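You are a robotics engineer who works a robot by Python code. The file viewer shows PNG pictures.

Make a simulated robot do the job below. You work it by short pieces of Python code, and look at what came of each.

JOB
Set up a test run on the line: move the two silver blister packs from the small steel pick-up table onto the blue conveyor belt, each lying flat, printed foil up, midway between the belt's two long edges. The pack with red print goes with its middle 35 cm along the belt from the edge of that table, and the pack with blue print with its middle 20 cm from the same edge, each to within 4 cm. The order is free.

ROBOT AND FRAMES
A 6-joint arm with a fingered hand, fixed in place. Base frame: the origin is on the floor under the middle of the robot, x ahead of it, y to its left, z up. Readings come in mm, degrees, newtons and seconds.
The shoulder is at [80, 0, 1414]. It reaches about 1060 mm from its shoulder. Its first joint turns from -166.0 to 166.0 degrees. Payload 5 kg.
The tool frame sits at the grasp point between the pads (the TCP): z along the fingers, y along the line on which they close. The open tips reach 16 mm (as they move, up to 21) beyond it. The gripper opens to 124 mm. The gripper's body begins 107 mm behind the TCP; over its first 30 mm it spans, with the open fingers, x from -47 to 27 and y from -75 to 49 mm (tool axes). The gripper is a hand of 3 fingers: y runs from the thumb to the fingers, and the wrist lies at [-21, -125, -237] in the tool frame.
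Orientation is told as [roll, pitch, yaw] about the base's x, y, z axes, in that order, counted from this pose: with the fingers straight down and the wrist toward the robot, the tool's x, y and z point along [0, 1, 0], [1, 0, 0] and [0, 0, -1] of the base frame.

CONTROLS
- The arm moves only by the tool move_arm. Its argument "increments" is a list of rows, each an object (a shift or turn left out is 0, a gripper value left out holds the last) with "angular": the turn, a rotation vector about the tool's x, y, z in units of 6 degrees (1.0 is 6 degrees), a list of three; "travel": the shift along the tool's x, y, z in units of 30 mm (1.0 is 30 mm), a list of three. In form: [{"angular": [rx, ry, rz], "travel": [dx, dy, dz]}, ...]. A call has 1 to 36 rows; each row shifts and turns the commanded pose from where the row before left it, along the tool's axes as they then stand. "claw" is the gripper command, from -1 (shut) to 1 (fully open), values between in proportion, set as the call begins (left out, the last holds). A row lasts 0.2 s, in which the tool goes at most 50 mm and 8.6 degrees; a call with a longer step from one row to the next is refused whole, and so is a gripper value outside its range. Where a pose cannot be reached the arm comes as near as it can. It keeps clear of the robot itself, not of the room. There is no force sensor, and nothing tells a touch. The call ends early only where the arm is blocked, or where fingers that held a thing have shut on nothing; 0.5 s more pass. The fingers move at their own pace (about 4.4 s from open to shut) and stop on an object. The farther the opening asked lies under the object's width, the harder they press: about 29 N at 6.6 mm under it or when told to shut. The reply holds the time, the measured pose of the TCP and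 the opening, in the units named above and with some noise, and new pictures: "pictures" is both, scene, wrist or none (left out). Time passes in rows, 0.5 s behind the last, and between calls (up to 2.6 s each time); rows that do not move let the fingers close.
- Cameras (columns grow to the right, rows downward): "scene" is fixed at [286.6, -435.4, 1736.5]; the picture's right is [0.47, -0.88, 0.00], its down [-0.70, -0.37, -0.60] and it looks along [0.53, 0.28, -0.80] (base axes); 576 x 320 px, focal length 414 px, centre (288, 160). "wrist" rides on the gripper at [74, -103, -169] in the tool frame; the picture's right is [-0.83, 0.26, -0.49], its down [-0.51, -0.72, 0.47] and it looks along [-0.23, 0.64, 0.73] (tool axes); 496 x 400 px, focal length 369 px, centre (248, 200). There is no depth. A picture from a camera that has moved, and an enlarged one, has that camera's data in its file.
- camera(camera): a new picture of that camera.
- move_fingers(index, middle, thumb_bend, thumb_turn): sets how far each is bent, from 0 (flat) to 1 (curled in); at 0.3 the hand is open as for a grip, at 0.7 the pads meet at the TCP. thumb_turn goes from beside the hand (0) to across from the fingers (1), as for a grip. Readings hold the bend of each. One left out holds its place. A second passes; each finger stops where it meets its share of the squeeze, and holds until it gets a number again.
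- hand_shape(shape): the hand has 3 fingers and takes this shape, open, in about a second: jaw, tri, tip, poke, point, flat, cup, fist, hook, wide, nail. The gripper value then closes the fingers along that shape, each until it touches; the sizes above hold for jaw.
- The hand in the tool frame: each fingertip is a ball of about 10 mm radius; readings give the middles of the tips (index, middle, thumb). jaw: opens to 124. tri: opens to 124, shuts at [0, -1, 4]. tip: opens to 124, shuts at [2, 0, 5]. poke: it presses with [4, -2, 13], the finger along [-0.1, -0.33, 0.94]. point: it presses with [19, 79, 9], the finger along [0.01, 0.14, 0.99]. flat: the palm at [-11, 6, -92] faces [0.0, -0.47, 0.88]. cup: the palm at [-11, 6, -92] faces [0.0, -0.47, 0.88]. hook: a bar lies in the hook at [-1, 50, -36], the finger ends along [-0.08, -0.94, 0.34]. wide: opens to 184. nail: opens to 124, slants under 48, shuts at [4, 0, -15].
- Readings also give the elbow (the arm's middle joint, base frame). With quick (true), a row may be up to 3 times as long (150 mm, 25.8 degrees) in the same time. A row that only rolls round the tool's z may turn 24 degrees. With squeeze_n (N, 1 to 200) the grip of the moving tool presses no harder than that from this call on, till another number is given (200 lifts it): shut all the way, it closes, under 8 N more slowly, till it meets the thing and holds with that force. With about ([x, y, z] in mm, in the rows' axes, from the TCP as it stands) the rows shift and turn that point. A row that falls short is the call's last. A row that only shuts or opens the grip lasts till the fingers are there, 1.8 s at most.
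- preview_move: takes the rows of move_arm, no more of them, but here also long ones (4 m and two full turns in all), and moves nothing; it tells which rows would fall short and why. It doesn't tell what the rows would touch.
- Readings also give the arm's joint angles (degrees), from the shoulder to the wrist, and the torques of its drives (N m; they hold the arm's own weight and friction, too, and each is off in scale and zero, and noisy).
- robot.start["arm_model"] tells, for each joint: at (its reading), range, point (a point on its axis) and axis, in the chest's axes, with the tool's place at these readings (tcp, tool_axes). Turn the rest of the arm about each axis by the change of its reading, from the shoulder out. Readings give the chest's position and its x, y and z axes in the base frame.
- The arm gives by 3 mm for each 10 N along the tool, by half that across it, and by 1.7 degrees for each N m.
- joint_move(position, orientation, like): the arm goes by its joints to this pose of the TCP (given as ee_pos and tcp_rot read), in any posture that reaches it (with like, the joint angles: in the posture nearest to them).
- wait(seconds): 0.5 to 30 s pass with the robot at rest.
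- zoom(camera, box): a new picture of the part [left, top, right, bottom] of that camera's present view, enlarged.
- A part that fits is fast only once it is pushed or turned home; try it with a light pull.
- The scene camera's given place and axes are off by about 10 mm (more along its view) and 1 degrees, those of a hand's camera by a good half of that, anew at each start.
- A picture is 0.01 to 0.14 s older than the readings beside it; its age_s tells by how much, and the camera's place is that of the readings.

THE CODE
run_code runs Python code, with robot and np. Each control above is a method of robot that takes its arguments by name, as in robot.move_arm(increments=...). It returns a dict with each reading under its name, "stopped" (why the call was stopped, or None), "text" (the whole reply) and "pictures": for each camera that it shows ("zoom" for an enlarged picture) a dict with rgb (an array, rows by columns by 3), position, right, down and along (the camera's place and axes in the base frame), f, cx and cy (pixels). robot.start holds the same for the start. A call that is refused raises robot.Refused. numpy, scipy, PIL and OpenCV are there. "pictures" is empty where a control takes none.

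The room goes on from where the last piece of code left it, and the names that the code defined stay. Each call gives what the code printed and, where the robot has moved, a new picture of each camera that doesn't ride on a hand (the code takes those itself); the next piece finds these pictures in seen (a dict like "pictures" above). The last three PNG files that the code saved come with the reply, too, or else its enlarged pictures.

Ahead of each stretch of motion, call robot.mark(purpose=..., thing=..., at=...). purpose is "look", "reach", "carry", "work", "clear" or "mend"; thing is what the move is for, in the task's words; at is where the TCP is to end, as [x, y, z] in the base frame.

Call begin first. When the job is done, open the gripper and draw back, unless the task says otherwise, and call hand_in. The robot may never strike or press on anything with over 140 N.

Request:
begin()

```text
The code runs in /workdir/runs/start0.
t: 0.0
ee_pos: [671.2, -323.0, 1134.1]
tcp_rot: [0.1, 0.0, 0.1]
grip_width: 123.5
shape: jaw
bend: [0.3, 0.3, 0.3, 0.97]
fingertips: [[9.3, 71.2, 4.3], [-14.8, 71.5, 5.3], [-0.3, -72.0, 1.6]]
joint angles: [36.4, 41.0, 0.0, 96.7, 21.7, -105.3, -24.5]
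joint torques: [0.96, 31.09, 2.22, 7.37, 0.7, 1.73, -0.02]
elbow: [323.7, -176.8, 1128.2]
chest position: [0.5, 0.5, 1414.2]
chest axes: [[1.0, -0.0002, 0.0], [0.0002, 1.0, 0.0], [0.0, 0.0, 1.0]]
at 0 s; pictures: scene
```

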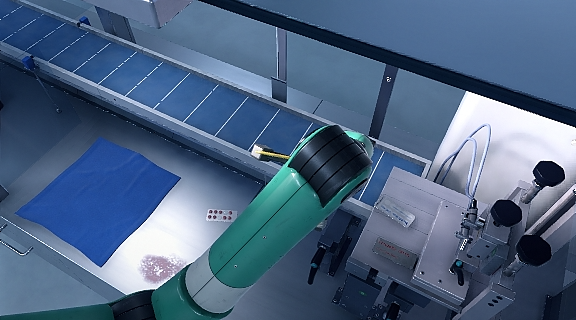

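```python
from PIL import Image
print(robot.start.keys())
print(robot.start['arm_model'])
def save(p,name,scale=1):
    im=Image.fromarray(np.asarray(p['rgb']).astype(np.uint8))
    if scale!=1: im=im.resize((int(im.width*scale),int(im.height*scale)),Image.LANCZOS)
    im.save(name)
def info(p): print({k:(np.round(v,4).tolist() if hasattr(v,'__len__') else v) for k,v in p.items() if k!='rgb'}, p['rgb'].shape)
s=robot.camera(camera='scene')['pictures']['scene']; info(s); save(s,'s.png',2.5)
w=robot.camera(camera='wrist')['pictures']['wrist']; info(w); save(w,'w.png',2)
z=robot.zoom(camera='scene',box=[330,150,490,310])['pictures']['zoom']; info(z); save(z,'z.png',2)
```

```text
dict_keys(['stopped', 'text', 't', 'ee_pos', 'tcp_rot', 'grip_width', 'shape', 'bend', 'fingertips', 'joint angles', 'joint torques', 'elbow', 'chest position', 'chest axes', 'pictures', 'arm_model'])
{'at': [36.43, 41.0, 0.0, 96.68, 21.73, -105.32, -24.48], 'range': [[-164.0, 164.0], [-66.0, 124.0], [0.0, 0.0], [2.0, 147.0], [-164.0, 164.0], [-115.0, 55.0], [-172.0, 172.0]], 'point': [[80.0, 0.1, 106.9], [80.0, 0.1, 0.2], [145.7, -48.4, -93.8], [323.1, -179.4, -287.0], [410.4, -243.9, -226.6], [546.0, -343.9, -41.6], [588.1, -343.9, -97.5]], 'axis': [[0.0, 0.0, -1.0], [-0.5938, -0.8046, 0.0], [0.0, 0.0, 0.0], [-0.5938, -0.8046, 0.0], [0.5417, -0.3998, 0.7394], [-0.3313, -0.91, -0.2493], [0.6019, -0.0004, -0.7986]], 'slides': [False, False, False, False, False, False, False], 'tcp': [670.9, -322.7, -279.1], 'tool_axes': [[0.0004, 1.0, -0.0001], [1.0, -0.0004, 0.0001], [0.0001, -0.0001, -1.0]]}
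{'position': [286.6, -435.4, 1736.5], 'right': [0.4699, -0.8827, 0.0], 'down': [-0.7037, -0.3746, -0.6038], 'along': [0.533, 0.2837, -0.7972], 'f': 413.5, 'cx': 288.0, 'cy': 160.0, 'age_s': 0.132} (320, 576, 3)
{'position': [568.5, -249.1, 1302.3], 'right': [0.2627, -0.8299, 0.4924], 'down': [-0.7218, -0.5076, -0.4705], 'along': [0.6403, -0.2318, -0.7323], 'f': 368.9, 'cx': 248.0, 'cy': 200.0, 'age_s': 0.117} (400, 496, 3)
{'position': [286.6, -435.4, 1736.5], 'right': [0.4699, -0.8827, 0.0], 'down': [-0.7037, -0.3746, -0.6038], 'along': [0.533, 0.2837, -0.7972], 'f': 826.9, 'cx': 44.0, 'cy': 20.0, 'age_s': 0.132} (320, 576, 3)
at 0 s; pictures: s.png, w.png, z.png
```

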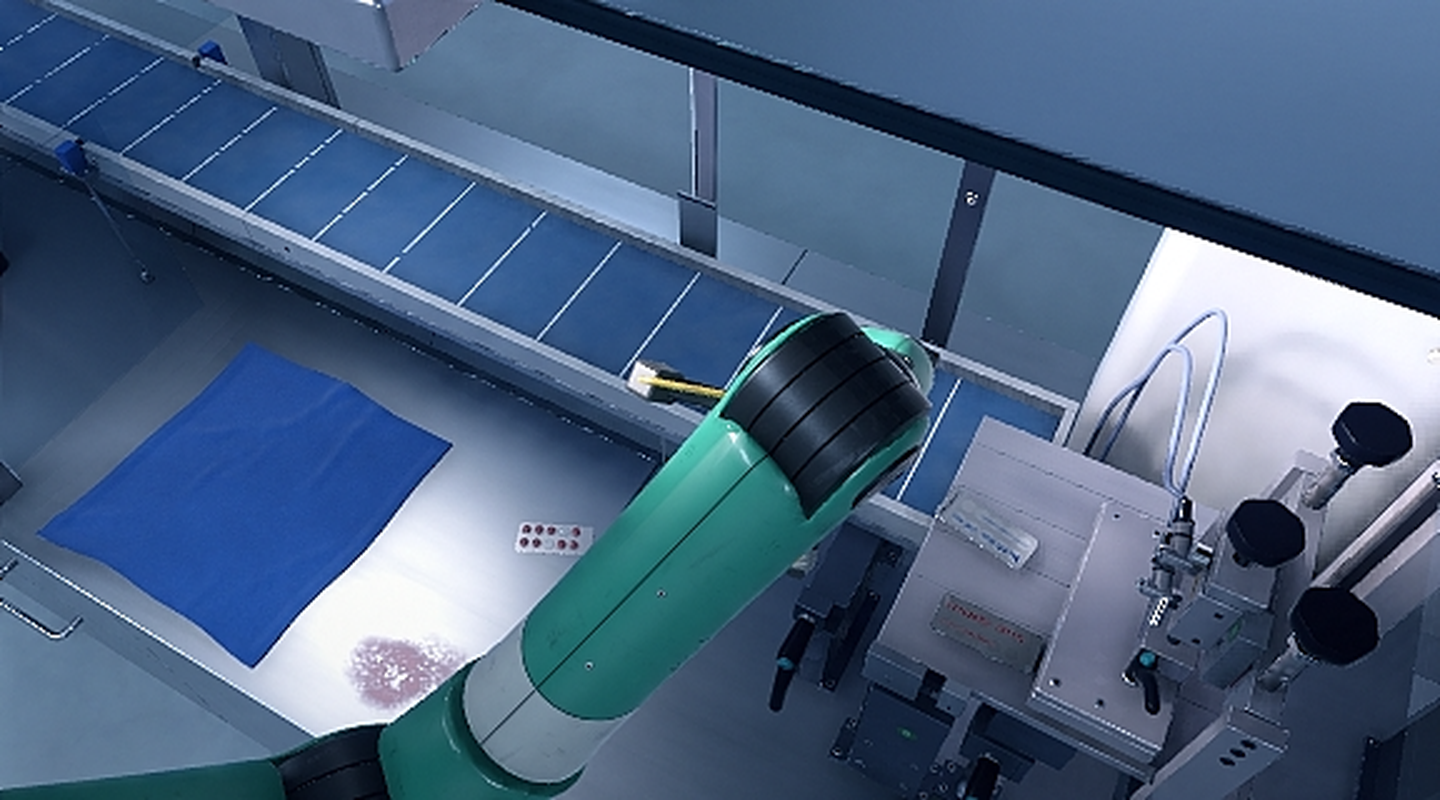

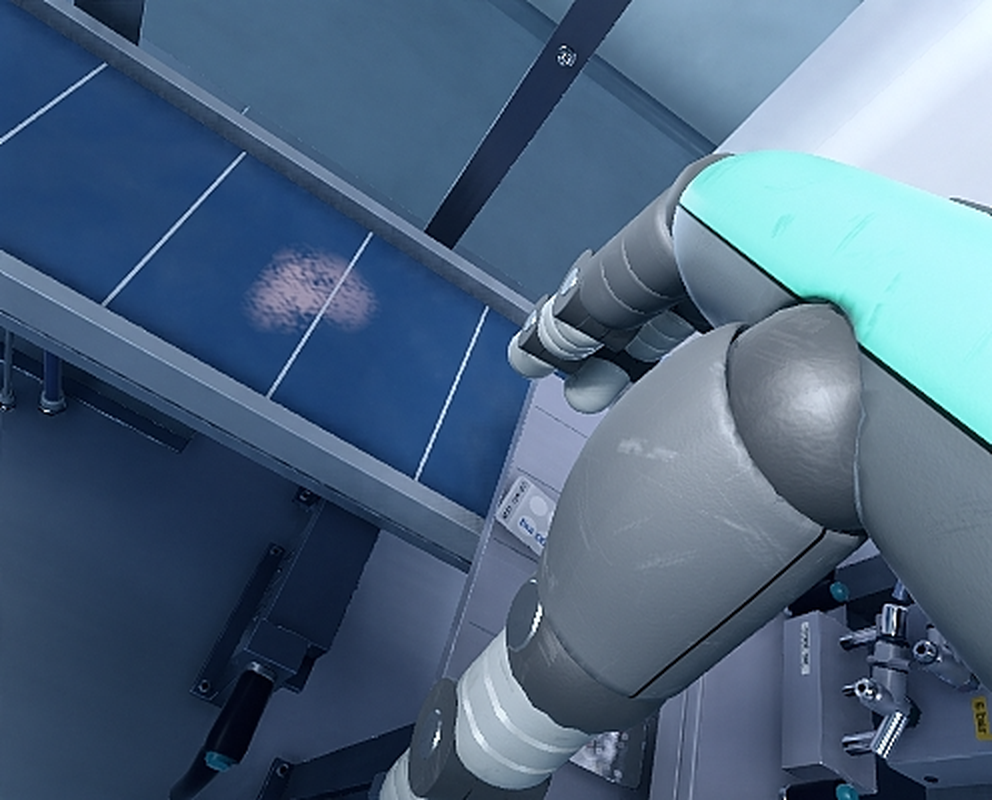

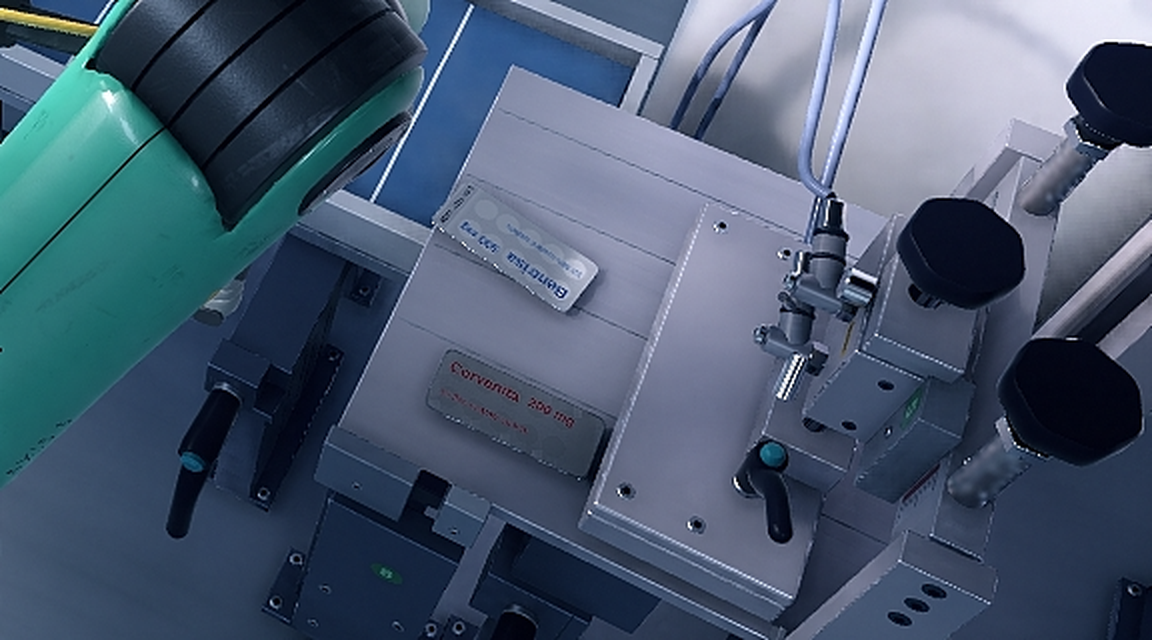

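```python
S0=s;W0=w
z1=robot.zoom(camera='scene',box=[355,180,451,233])['pictures']['zoom']; info(z1); save(z1,'z1.png',2)
z2=robot.zoom(camera='scene',box=[345,228,441,281])['pictures']['zoom']; info(z2); save(z2,'z2.png',2)
z3=robot.zoom(camera='wrist',box=[200,200,324,300])['pictures']['zoom']; info(z3); save(z3,'z3.png',2)
```

```text
{'position': [286.6, -435.4, 1736.5], 'right': [0.4699, -0.8827, 0.0], 'down': [-0.7037, -0.3746, -0.6038], 'along': [0.533, 0.2837, -0.7972], 'f': 2480.7, 'cx': -402.0, 'cy': -119.0, 'age_s': 0.132} (320, 576, 3)
{'position': [286.6, -435.4, 1736.5], 'right': [0.4699, -0.8827, 0.0], 'down': [-0.7037, -0.3746, -0.6038], 'along': [0.533, 0.2837, -0.7972], 'f': 2480.7, 'cx': -342.0, 'cy': -407.0, 'age_s': 0.132} (320, 576, 3)
{'position': [568.5, -249.1, 1302.3], 'right': [0.2627, -0.8299, 0.4924], 'down': [-0.7218, -0.5076, -0.4705], 'along': [0.6403, -0.2318, -0.7323], 'f': 1475.8, 'cx': 192.0, 'cy': 0.0, 'age_s': 0.117} (400, 496, 3)
at 0 s; pictures: z1.png, z2.png, z3.png
```

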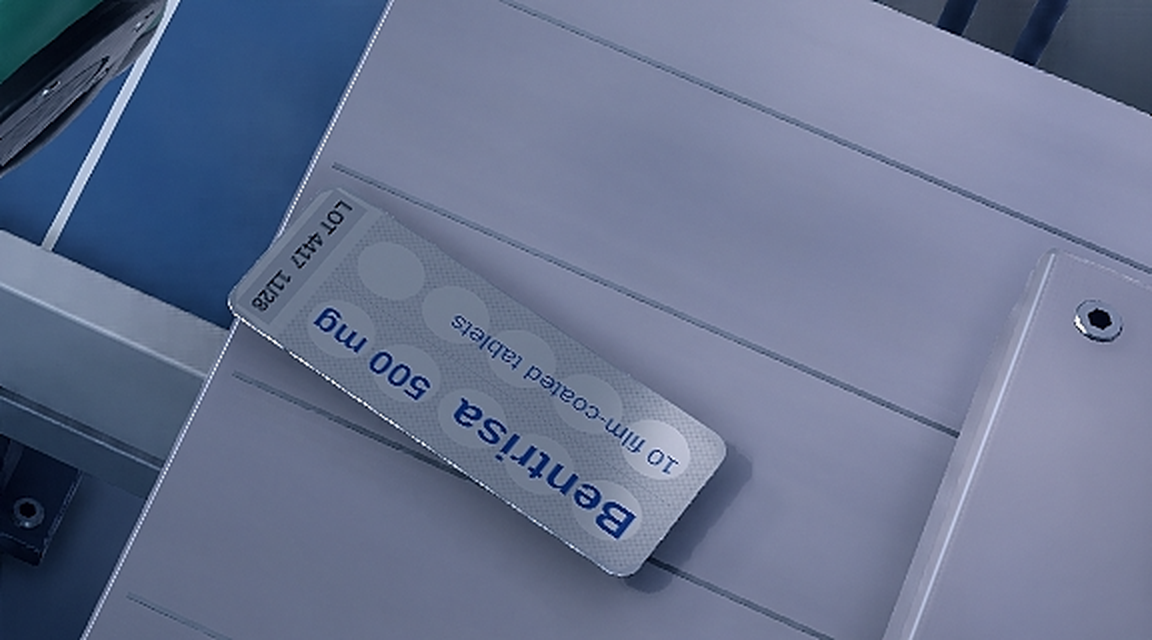

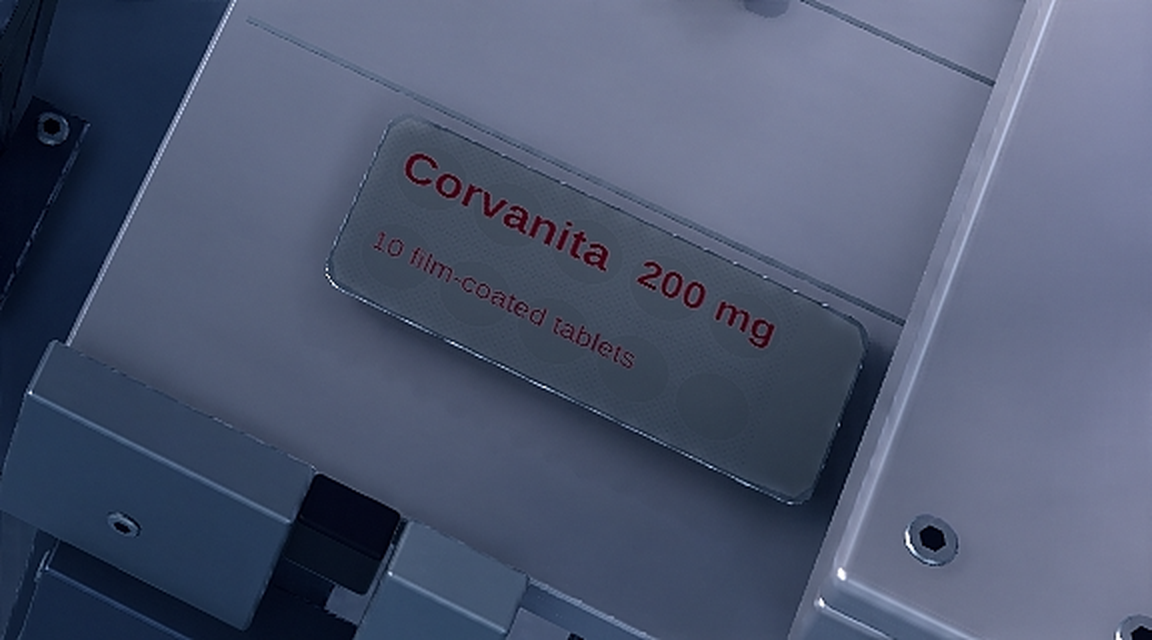

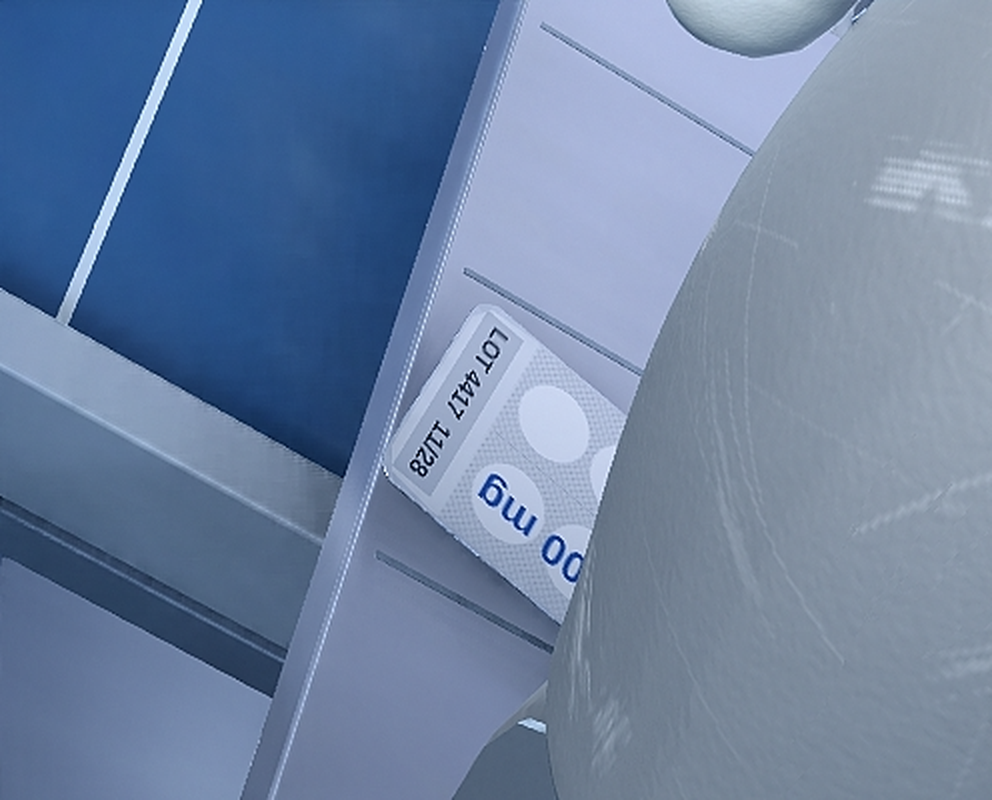

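```python
def ray(p,u,v):
    d=np.array(p['along'])+np.array(p['right'])*(u-p['cx'])/p['f']+np.array(p['down'])*(v-p['cy'])/p['f']
    return np.array(p['position'],float),d/np.linalg.norm(d)
def tri(*obs):
    A=np.zeros((3,3));b=np.zeros(3);R=[]
    for p,u,v in obs:
        o,d=ray(p,u,v);M=np.eye(3)-np.outer(d,d);A+=M;b+=M@o;R.append((o,M))
    X=np.linalg.solve(A,b)
    return X,[np.linalg.norm(M@(X-o)) for o,M in R]
def onz(p,u,v,z):
    o,d=ray(p,u,v);return o+d*(z-o[2])/d[2]
def proj(p,X):
    d=np.array(X,float)-np.array(p['position']);a=d@np.array(p['along'])
    return np.array([p['cx']+p['f']*(d@np.array(p['right']))/a,p['cy']+p['f']*(d@np.array(p['down']))/a])
np.set_printoptions(precision=1,suppress=True)
for n,a,b in [('gA',(333,165),(465,270)),('gB',(233,373),(377,555)),('L',(351,205),(508,338)),('8',(259,306),(416,470)),('g',(327,320),(492,490))]:
    print(n,tri((z1,a[0]/2,a[1]/2),(z3,b[0]/2,b[1]/2)))
print('teal lever',tri((z,193/2,462/2),(W0,217/2,762/2)))
print('screw',tri((z,364/2,290/2),(W0,304/2,495/2)))
print('teal2',tri((z,773/2,455/2),(W0,848/2,795/2)))
z4=robot.zoom(camera='scene',box=[300,120,444,200])['pictures']['zoom']; info(z4); save(z4,'z4.png',2)
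z5=robot.zoom(camera='wrist',box=[150,100,310,230])['pictures']['zoom']; info(z5); save(z5,'z5.png',2)
z6=robot.zoom(camera='wrist',box=[270,240,470,400])['pictures']['zoom']; info(z6); save(z6,'z6.png',2)
```

```text
gA (array([ 832.2, -387.5,  951.2]), [np.float64(3.422245397357411), np.float64(3.4222453973573095)])
gB (array([ 780.7, -387.5,  950.9]), [np.float64(2.7668938855923453), np.float64(2.766893885592122)])
L (array([ 819.3, -394.1,  959.5]), [np.float64(3.060194889583242), np.float64(3.0601948895834408)])
8 (array([ 792.3, -386.9,  957.3]), [np.float64(2.8968369344810334), np.float64(2.8968369344806955)])
g (array([ 795. , -398.9,  958.2]), [np.float64(3.0952249162372194), np.float64(3.095224916237293)])
teal lever (array([ 640.6, -313.5,  858.2]), [np.float64(0.13460638685036447), np.float64(0.13460638685033235)])
screw (array([ 998.6, -322.2,  479.8]), [np.float64(2.1210935294531503), np.float64(2.1210935294531907)])
teal2 (array([ 698.5, -566. , 1035.9]), [np.float64(4.312796941862717), np.float64(4.312796941862978)])
{'position': [286.6, -435.4, 1736.5], 'right': [0.4699, -0.8827, 0.0], 'down': [-0.7037, -0.3746, -0.6038], 'along': [0.533, 0.2837, -0.7972], 'f': 1653.8, 'cx': -48.0, 'cy': 160.0, 'age_s': 0.132} (320, 576, 3)
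{'position': [568.5, -249.1, 1302.3], 'right': [0.2627, -0.8299, 0.4924], 'down': [-0.7218, -0.5076, -0.4705], 'along': [0.6403, -0.2318, -0.7323], 'f': 1135.2, 'cx': 303.4, 'cy': 307.7, 'age_s': 0.117} (400, 496, 3)
{'position': [568.5, -249.1, 1302.3], 'right': [0.2627, -0.8299, 0.4924], 'down': [-0.7218, -0.5076, -0.4705], 'along': [0.6403, -0.2318, -0.7323], 'f': 915.0, 'cx': -54.6, 'cy': -96.0, 'age_s': 0.117} (400, 496, 3)
at 0 s; pictures: z4.png, z5.png, z6.png
```

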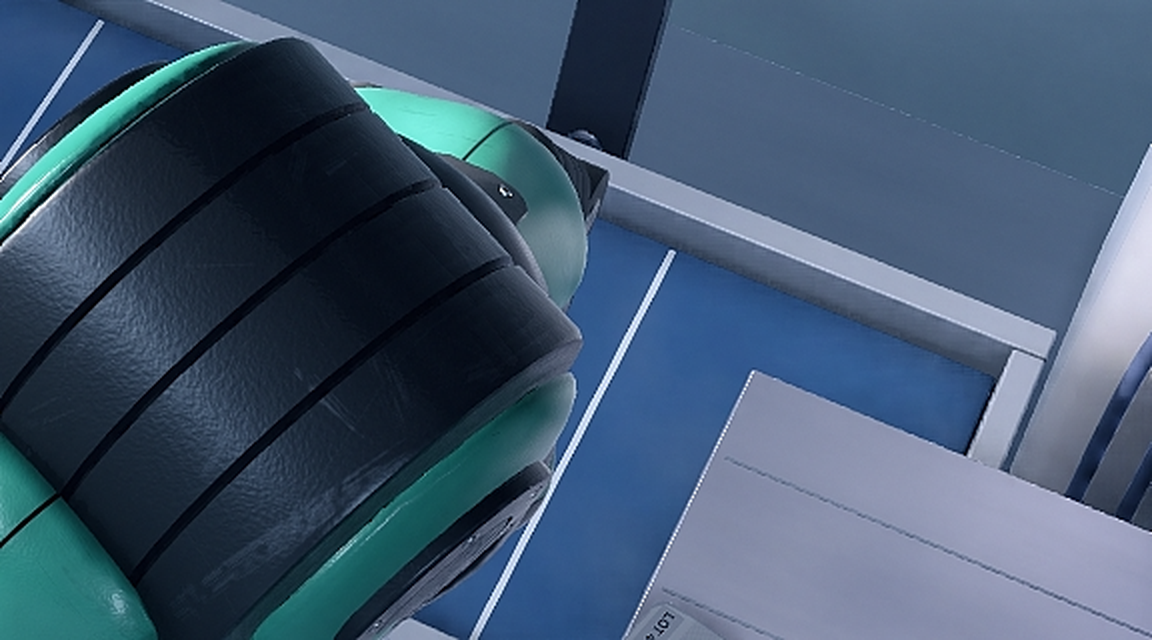

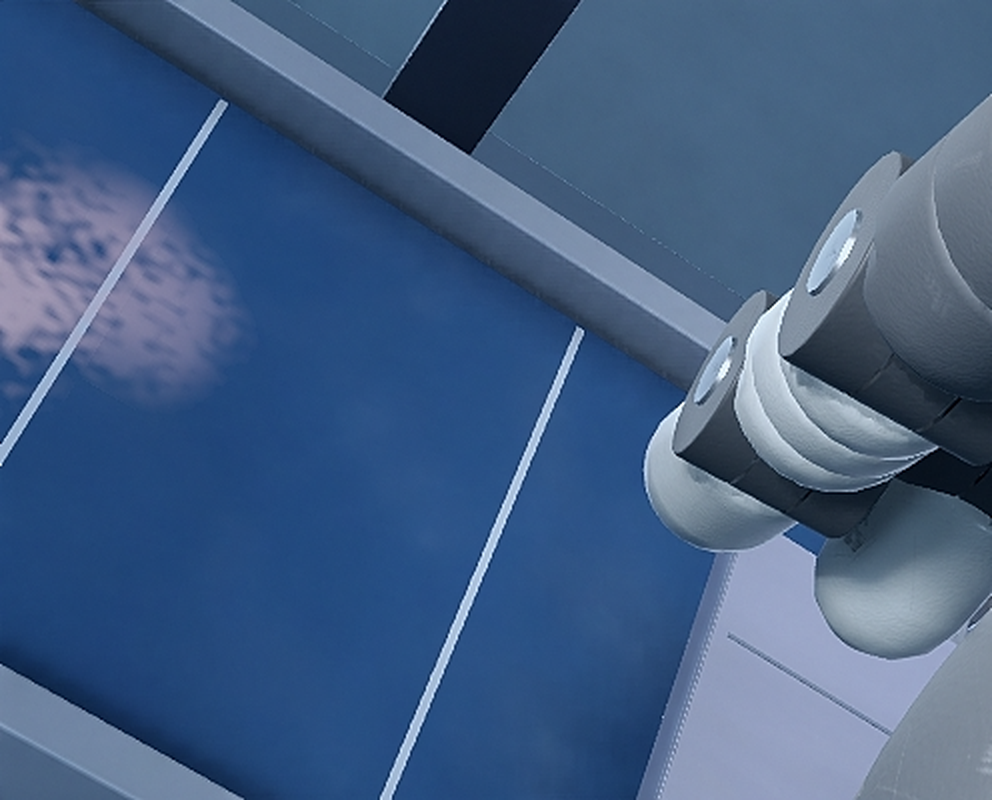

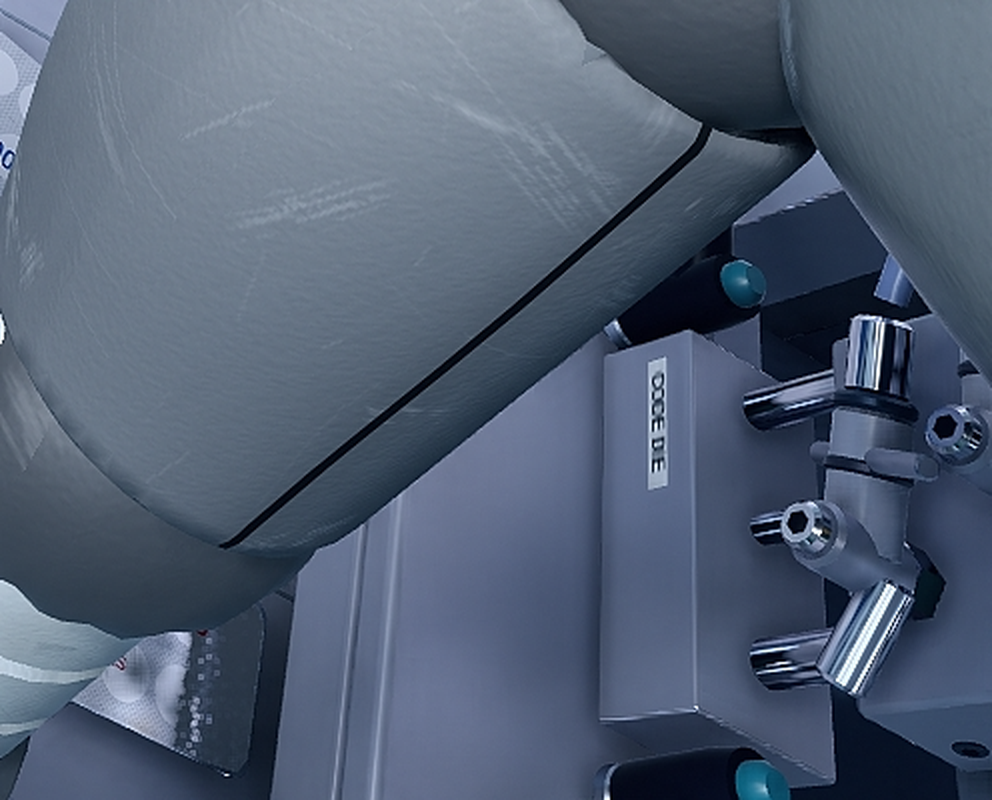

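```python
print('beltline1 far',tri((z4,672/2,252/2),(z5,581/2,329/2)))
print('groove0',tri((z4,725/2,459/2),(z5,728/2,635/2)))
print('beltline4 far',tri((z4,102/2,20/2),(W0,105/2,65/2)))
print('red corner',tri((z2,800/2,502/2),(z6,235/2,775/2)))
for n,pts,p,zz in [('blue',[(328,181),(222,308),(630,585),(735,445)],z1,958),('red',[(397,108),(320,280),(808,510),(874,325)],z2,958)]:
    P=np.array([onz(p,u/2,v/2,zz) for u,v in pts]);print(n,P,P.mean(0),[np.linalg.norm(P[i]-P[(i+1)%4]) for i in range(4)])
print('table edge',onz(z4,752/2,371/2,951),onz(z2,70/2,343/2,951))
print('plate base',onz(z1,1030/2,262/2,951),onz(z2,790/2,635/2,951))
z7=robot.zoom(camera='scene',box=[420,180,564,290])['pictures']['zoom']; info(z7); save(z7,'z7.png',2)
z8=robot.zoom(camera='scene',box=[160,50,340,170])['pictures']['zoom']; info(z8); save(z8,'z8.png',2)
z9=robot.zoom(camera='wrist',box=[0,0,248,200])['pictures']['zoom']; info(z9); save(z9,'z9.png',2)
```

```text
beltline1 far (array([ 983.1, -342. ,  910.4]), [np.float64(4.638673690877576), np.float64(4.638673690877329)])
groove0 (array([ 882.8, -387.6,  952.1]), [np.float64(4.086077491170788), np.float64(4.0860774911707365)])
beltline4 far (array([ 664.8, -237.9, 1246.4]), [np.float64(38.14929542140366), np.float64(38.14929542140357)])
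red corner (array([ 684.7, -500.7,  959.6]), [np.float64(2.699925132457678), np.float64(2.699925132457477)])
blue [[ 819.7 -388.9  958. ]
 [ 784.8 -381.4  958. ]
 [ 765.6 -464.5  958. ]
 [ 801.2 -472.3  958. ]] [ 792.8 -426.8  958. ] [np.float64(35.629858366859146), np.float64(85.35326985706403), np.float64(36.454802186675465), np.float64(85.38374498912601)]
red [[ 718.6 -416.8  958. ]
 [ 682.3 -416.6  958. ]
 [ 681.8 -501.8  958. ]
 [ 718.4 -501.5  958. ]] [ 700.3 -459.2  958. ] [np.float64(36.23625094125286), np.float64(85.18757554260034), np.float64(36.538021628329155), np.float64(84.7543579163901)]
table edge [ 912.5 -385.1  951. ] [ 655.3 -383.3  951. ]
plate base [ 868.6 -509.   951. ] [ 663.5 -506.4  951. ]
{'position': [286.6, -435.4, 1736.5], 'right': [0.4699, -0.8827, 0.0], 'down': [-0.7037, -0.3746, -0.6038], 'along': [0.533, 0.2837, -0.7972], 'f': 1202.8, 'cx': -261.8, 'cy': -58.2, 'age_s': 0.132} (320, 576, 3)
{'position': [286.6, -435.4, 1736.5], 'right': [0.4699, -0.8827, 0.0], 'down': [-0.7037, -0.3746, -0.6038], 'along': [0.533, 0.2837, -0.7972], 'f': 1102.5, 'cx': 389.3, 'cy': 293.3, 'age_s': 0.132} (320, 576, 3)
{'position': [568.5, -249.1, 1302.3], 'right': [0.2627, -0.8299, 0.4924], 'down': [-0.7218, -0.5076, -0.4705], 'along': [0.6403, -0.2318, -0.7323], 'f': 737.9, 'cx': 496.0, 'cy': 400.0, 'age_s': 0.117} (400, 496, 3)
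at 0 s; pictures: z7.png, z8.png, z9.png
```

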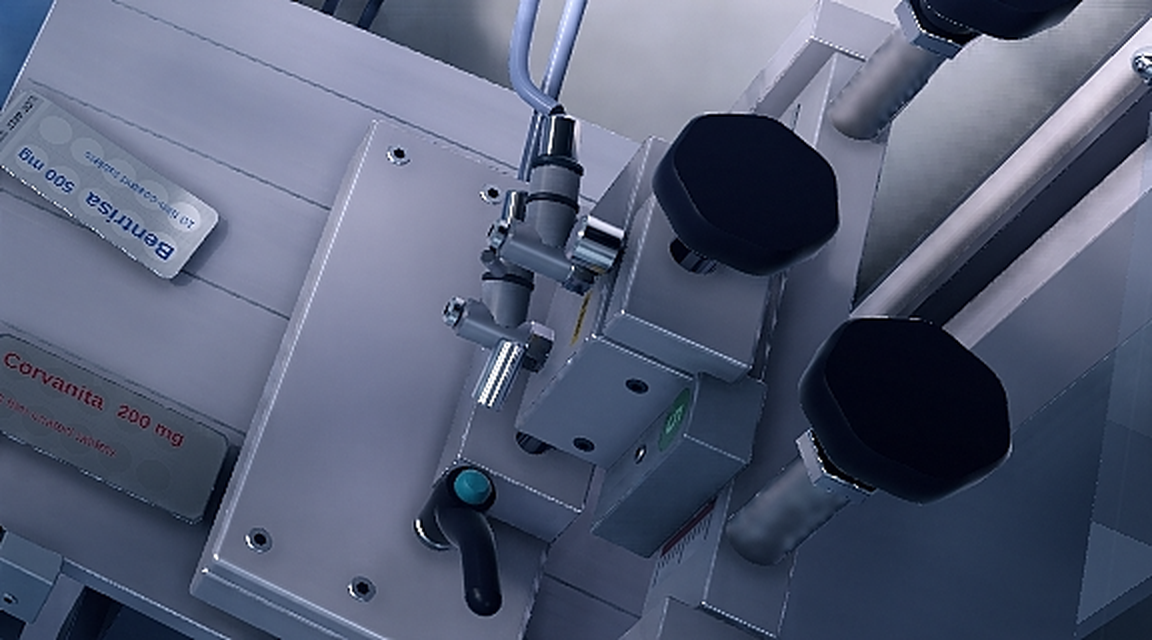

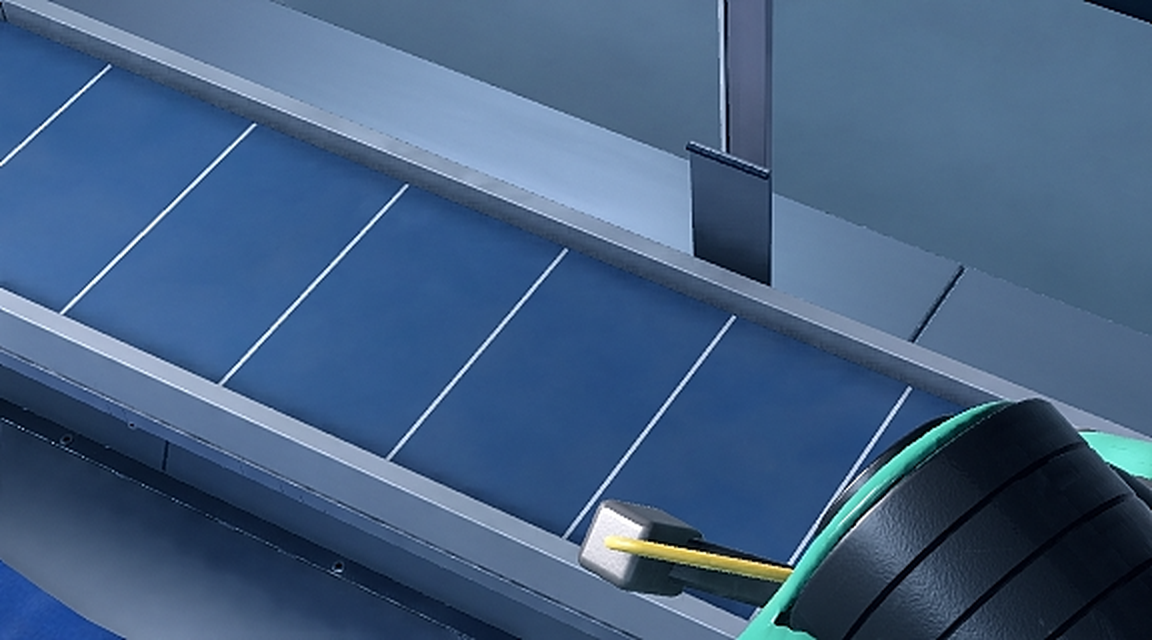

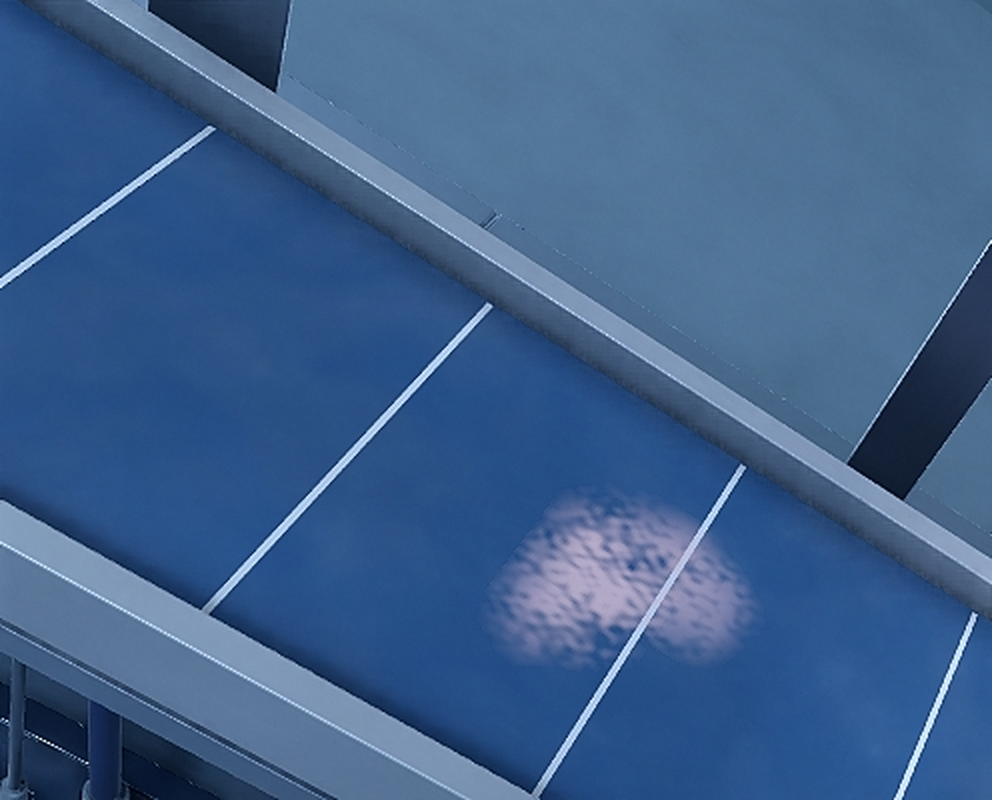

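```python
print('l3',tri((z8,910/2,388/2),(z9,490/2,305/2)))
print('l4',tri((z8,734/2,317/2),(z9,213/2,128/2)))
for u,v in [(910,388),(734,317),(567,250),(407,186),(255,124),(110,66)]: print(onz(z8,u/2,v/2,908))
for u,v in [(975,614),(743,466),(490,305),(213,128)]: print('w',onz(z9,u/2,v/2,908))
for zz in (915,920,925,930):
  print(zz,'near rail inner top',onz(z8,388/2,458/2,zz),onz(z9,207/2,610/2,zz),'far inner top',onz(z8,600/2,240/2,zz),onz(z9,500/2,266/2,zz))
print('fitting low',tri((z7,453/2,312/2),(z6,798/2,522/2)))
print('fitting hi',tri((z7,496/2,237/2),(z6,944/2,425/2)))
print('teal',tri((z7,473/2,486/2),(z6,762/2,788/2)))
print('cam',proj(z8,W0['position'])*2)
za=robot.zoom(camera='scene',box=[0,0,288,160])['pictures']['zoom']; save(za,'za.png',2)
zb=robot.zoom(camera='scene',box=[288,0,576,160])['pictures']['zoom']; save(zb,'zb.png',2)
```

```text
l3 (array([ 981.4, -137.5,  913. ]), [np.float64(4.23768863248424), np.float64(4.237688632484224)])
l4 (array([961.2, -46.6, 935. ]), [np.float64(3.925856170604426), np.float64(3.9258561706044803)])
[ 983. -140.  908.]
[984.7 -37.6 908. ]
[986.2  64.7 908. ]
[987.5 167.8 908. ]
[989.7 271.2 908. ]
[991.1 374.3 908. ]
w [ 991.6 -341.1  908. ]
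w [ 990.9 -236.3  908. ]
w [ 989.9 -131.8  908. ]
w [989.3 -27.4 908. ]
915 near rail inner top [815.7  62.6 915. ] [ 814.7 -135.   915. ] far inner top [994.9  49.  915. ] [1002.6 -127.2  915. ]
920 near rail inner top [812.5  59.6 920. ] [ 811.5 -136.5  920. ] far inner top [990.6  46.  920. ] [ 997.  -128.8  920. ]
925 near rail inner top [809.3  56.5 925. ] [ 808.3 -138.   925. ] far inner top [986.3  43.1 925. ] [ 991.4 -130.4  925. ]
930 near rail inner top [806.1  53.5 930. ] [ 805.2 -139.4  930. ] far inner top [982.   40.1 930. ] [ 985.8 -131.9  930. ]
fitting low (array([ 733.9, -540. , 1067.9]), [np.float64(4.212349231774802), np.float64(4.212349231774616)])
fitting hi (array([ 745. , -539.9, 1099.3]), [np.float64(5.029952964660508), np.float64(5.029952964660691)])
teal (array([ 698.7, -565.9, 1035.7]), [np.float64(4.00969012425089), np.float64(4.009690124250811)])
cam [650.2 562.5]
at 0 s; pictures: za.png, zb.png
```

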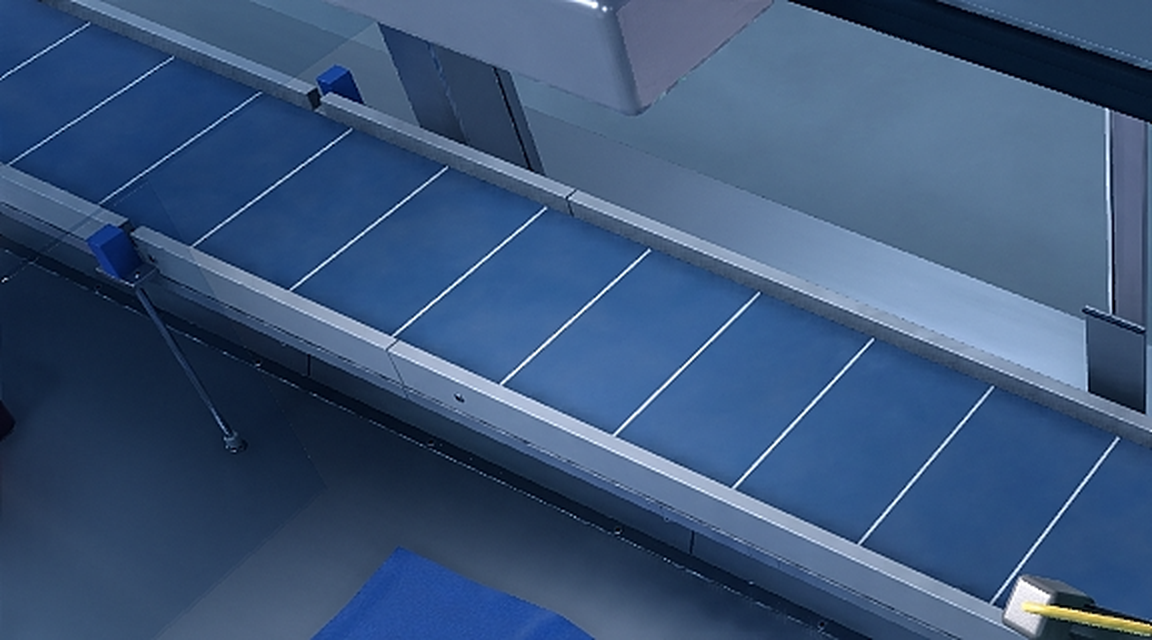

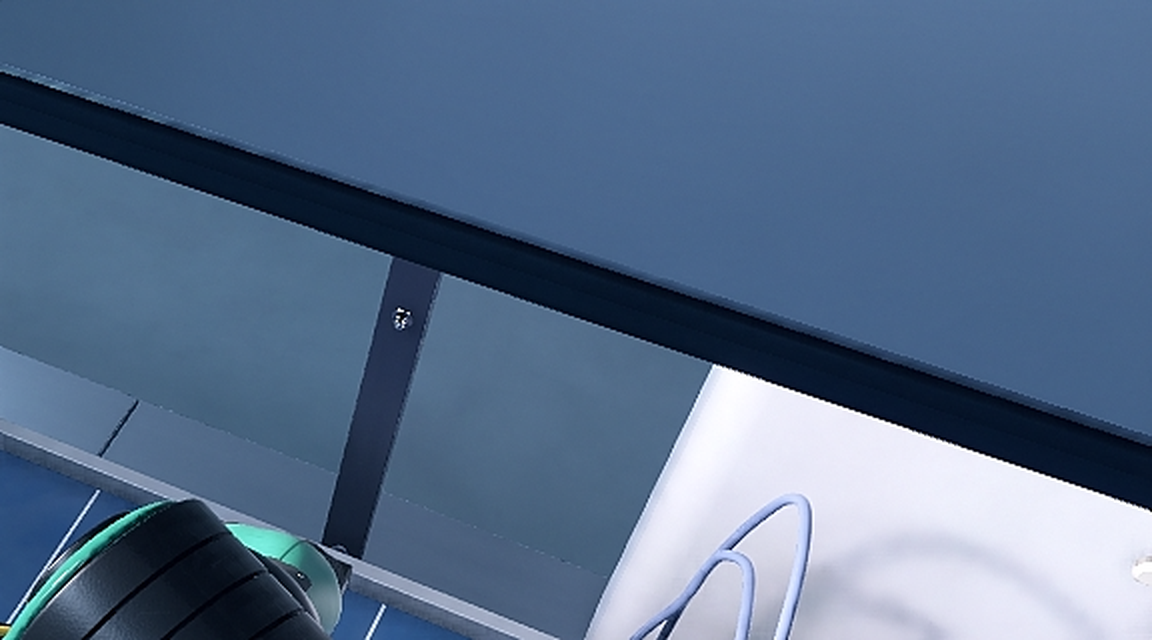

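```python
from scipy.spatial.transform import Rotation as Rot, Slerp
from scipy.interpolate import CubicSpline, BSpline
R0=np.array([[0,1,0],[1,0,0],[0,0,-1]],float).T
def RR(rpy): return Rot.from_euler('xyz',rpy,degrees=True).as_matrix()@R0
def mosaic(cam,k=4):
    W,H=(496,400) if cam=='wrist' else (576,320)
    big=np.zeros((H*k,W*k,3),np.uint8);P=[]
    for i in range(k):
        for j in range(k):
            p=robot.zoom(camera=cam,box=[W*j//k,H*i//k,W*(j+1)//k,H*(i+1)//k])['pictures']['zoom']
            big[i*H:(i+1)*H,j*W:(j+1)*W]=p['rgb'];P.append(p)
    q=dict(P[0]);q['rgb']=big
    for key in('position','right','down','along'): q[key]=np.mean([p[key] for p in P],0)
    return q
def crop(p,box,name,scale=1):
    im=Image.fromarray(p['rgb']).crop(box);im=im.resize((int(im.width*scale),int(im.height*scale)),Image.LANCZOS);im.save(name)
def path_rows(ctrl,rpy0,rpy1,n,ease=True):
    ctrl=np.array(ctrl,float);k=min(2,len(ctrl)-1);m=len(ctrl)
    t=np.r_[[0]*k,np.linspace(0,1,m-k+1),[1]*k];sp=BSpline(t,ctrl,k)
    u=np.linspace(0,1,600);P=sp(u);L=np.r_[0,np.cumsum(np.linalg.norm(np.diff(P,axis=0),axis=1))]
    a=np.linspace(0,1,n+1)
    if ease: a=0.25*a+0.75*(3*a**2-2*a**3)
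    Q=sp(np.interp(a*L[-1],L,u))
    Rs=[RR(np.array(rpy0)+(np.array(rpy1,float)-np.array(rpy0))*x) for x in a]
    return poses_rows(Q,Rs),Q
def poses_rows(Q,Rs):
    rows=[]
    for i in range(len(Q)-1):
        d=Rs[i].T@(np.array(Q[i+1])-np.array(Q[i]));w=Rot.from_matrix(Rs[i].T@Rs[i+1]).as_rotvec(degrees=True)
        rows.append({'angular':(w/6).tolist(),'travel':(d/30).tolist()})
    return rows
MW0=mosaic('wrist');MS0=mosaic('scene');info(MW0);info(MS0)
r0=robot.start
rows,Q=path_rows([[671.2,-323,1134.1],[700,-463,966]],[0,0,0],[0,0,0],1)
rows2,_=path_rows([[700,-463,966],[897,-38,925]],[0,0,0],[0,0,0],1)
rows3,_=path_rows([[897,-38,925],[793,-431,966]],[0,0,0],[0,0,-13],1)
print(robot.preview_move(increments=rows+rows2+rows3)['text'])
crop(MW0,(900,400,1500,1000),'a.png',1.5)
crop(MS0,(1350,600,2304,1280),'b.png',1.3)
save(MW0,'c.png',0.6)
```

```text
{'position': [568.5, -249.1, 1302.3], 'right': [0.2627, -0.8299, 0.4924], 'down': [-0.7218, -0.5076, -0.4705], 'along': [0.6403, -0.2318, -0.7323], 'f': 1475.8, 'cx': 992.0, 'cy': 800.0, 'age_s': 0.117} (1600, 1984, 3)
{'position': [286.6, -435.4, 1736.5], 'right': [0.4699, -0.8827, 0.0], 'down': [-0.7037, -0.3746, -0.6038], 'along': [0.533, 0.2837, -0.7972], 'f': 1653.8, 'cx': 1152.0, 'cy': 640.0, 'age_s': 0.132} (1280, 2304, 3)
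every row is in reach
fingertips at the last pose, as now bent (base frame): [[864.0, -438.0, 962.0], [859.0, -463.0, 961.0], [722.0, -415.0, 964.0]]
at 0 s; pictures: scene, a.png, b.png, c.png
```

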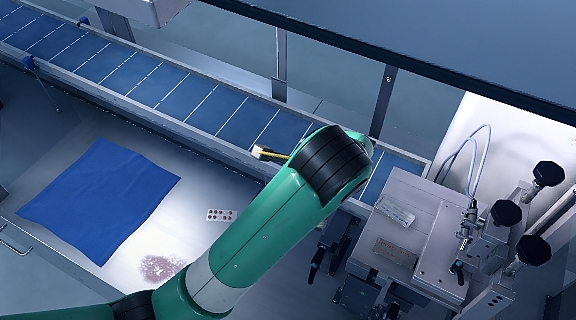

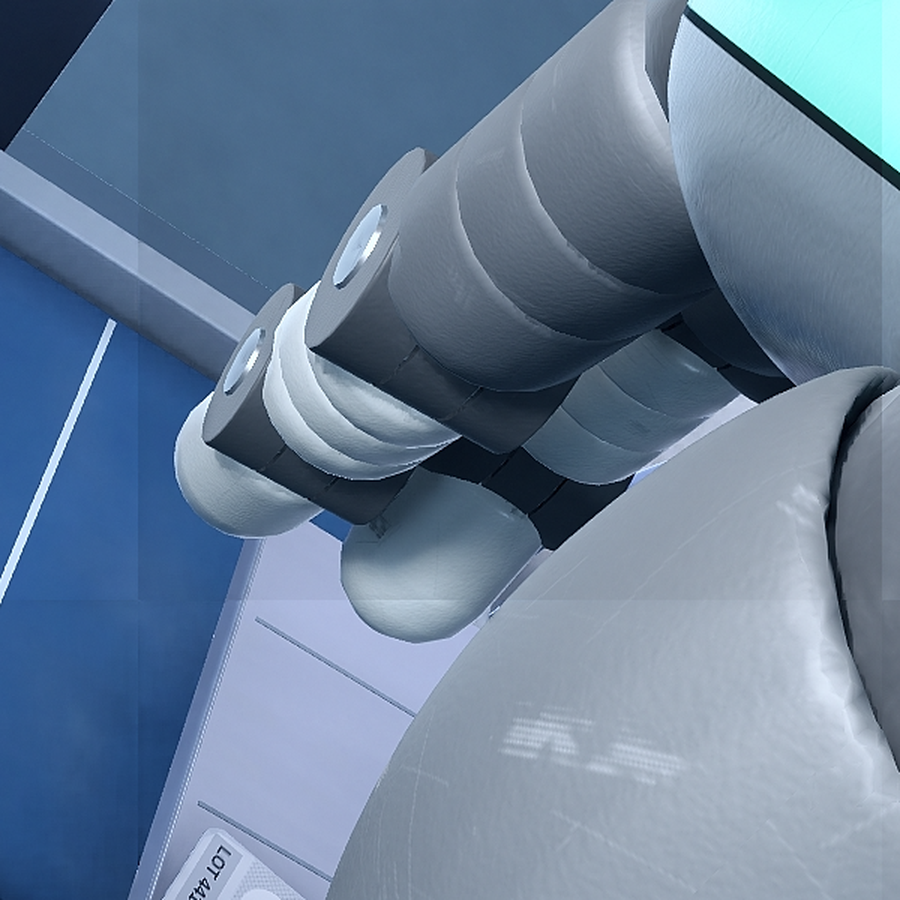

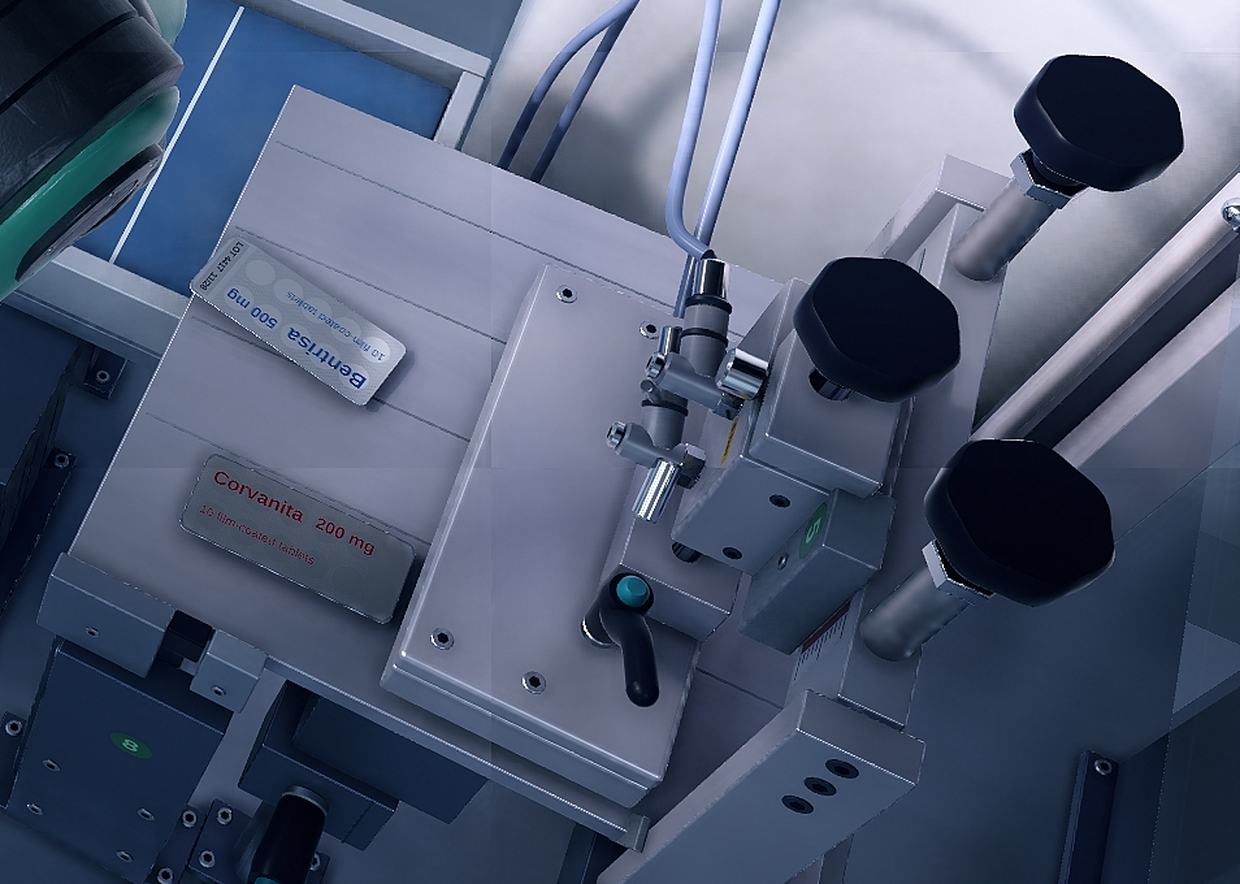

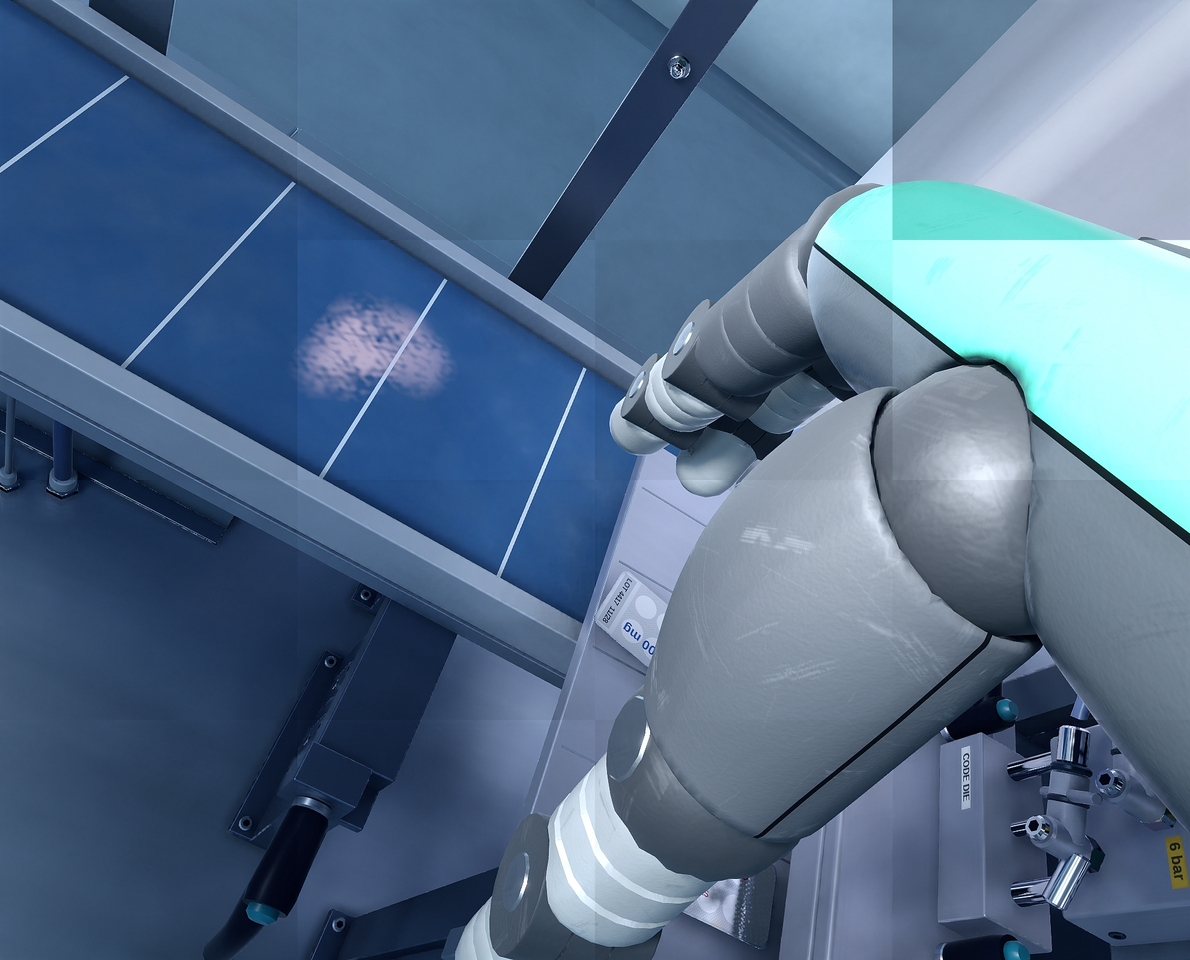

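```python
robot.mark(purpose='reach',thing='blister pack with red print',at=[700,-461,966])
r=robot.hand_shape(shape='nail');print(r['text'])
cur=np.array([671.0,-322.9,1134.5]);rpy=np.array([0.,0,0])
tgt=np.array([700,-461,1015.])
rows,Q=path_rows([cur,[698,-455,1095],tgt],rpy,[0,0,0],14)
r=robot.move_arm(increments=rows,claw=47/62-1);print(r['text'])
cur=tgt;r1=r
MW1=mosaic('wrist');MS1=mosaic('scene');info(MW1)
save(MW1,'c.png',0.6)
crop(MS1,(1200,500,2304,1280),'b.png',1.1)
```

```text
t: 0.9
ee_pos: [671.2, -323.0, 1134.1]
tcp_rot: [0.1, 0.0, 0.1]
grip_width: 119.1
shape: nail
bend: [0.32, 0.9, 0.3, 0.97]
fingertips: [[1.1, 67.0, 3.4], [-13.2, -4.2, -50.4], [-0.3, -72.0, 1.6]]
joint angles: [36.4, 41.0, 0.0, 96.7, 21.7, -105.3, -24.5]
joint torques: [0.78, 30.5, 2.78, 7.76, 0.62, 1.63, 0.16]
elbow: [323.7, -176.8, 1128.2]
chest position: [0.5, 0.5, 1414.2]
chest axes: [[1.0, -0.0002, 0.0], [0.0002, 1.0, 0.0], [0.0, 0.0, 1.0]]
t: 4.2
ee_pos: [698.6, -462.1, 1015.5]
tcp_rot: [0.1, 0.0, 0.1]
grip_width: 48.6
shape: nail
bend: [0.64, 0.93, 0.45, 1.0]
fingertips: [[3.0, 33.8, -14.5], [-13.1, -4.0, -57.3], [3.1, -33.7, -16.6]]
joint angles: [44.2, 47.5, 0.0, 62.9, 25.0, -82.7, -41.2]
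joint torques: [1.09, 34.91, 2.82, 9.93, 0.87, 1.27, 0.13]
elbow: [315.6, -233.1, 1161.9]
joints allow a turn about the tool's z of: [130.0, -30.0]
chest position: [0.6, 0.5, 1414.2]
chest axes: [[1.0, -0.0002, -0.0001], [0.0002, 1.0, 0.0001], [0.0001, -0.0001, 1.0]]
{'position': [597.1, -388.6, 1183.3], 'right': [0.2611, -0.8305, 0.492], 'down': [-0.7217, -0.5065, -0.4719], 'along': [0.6411, -0.2319, -0.7316], 'f': 1475.8, 'cx': 992.0, 'cy': 800.0, 'age_s': 0.137} (1600, 1984, 3)
at 4 s; pictures: scene, c.png, b.png
```

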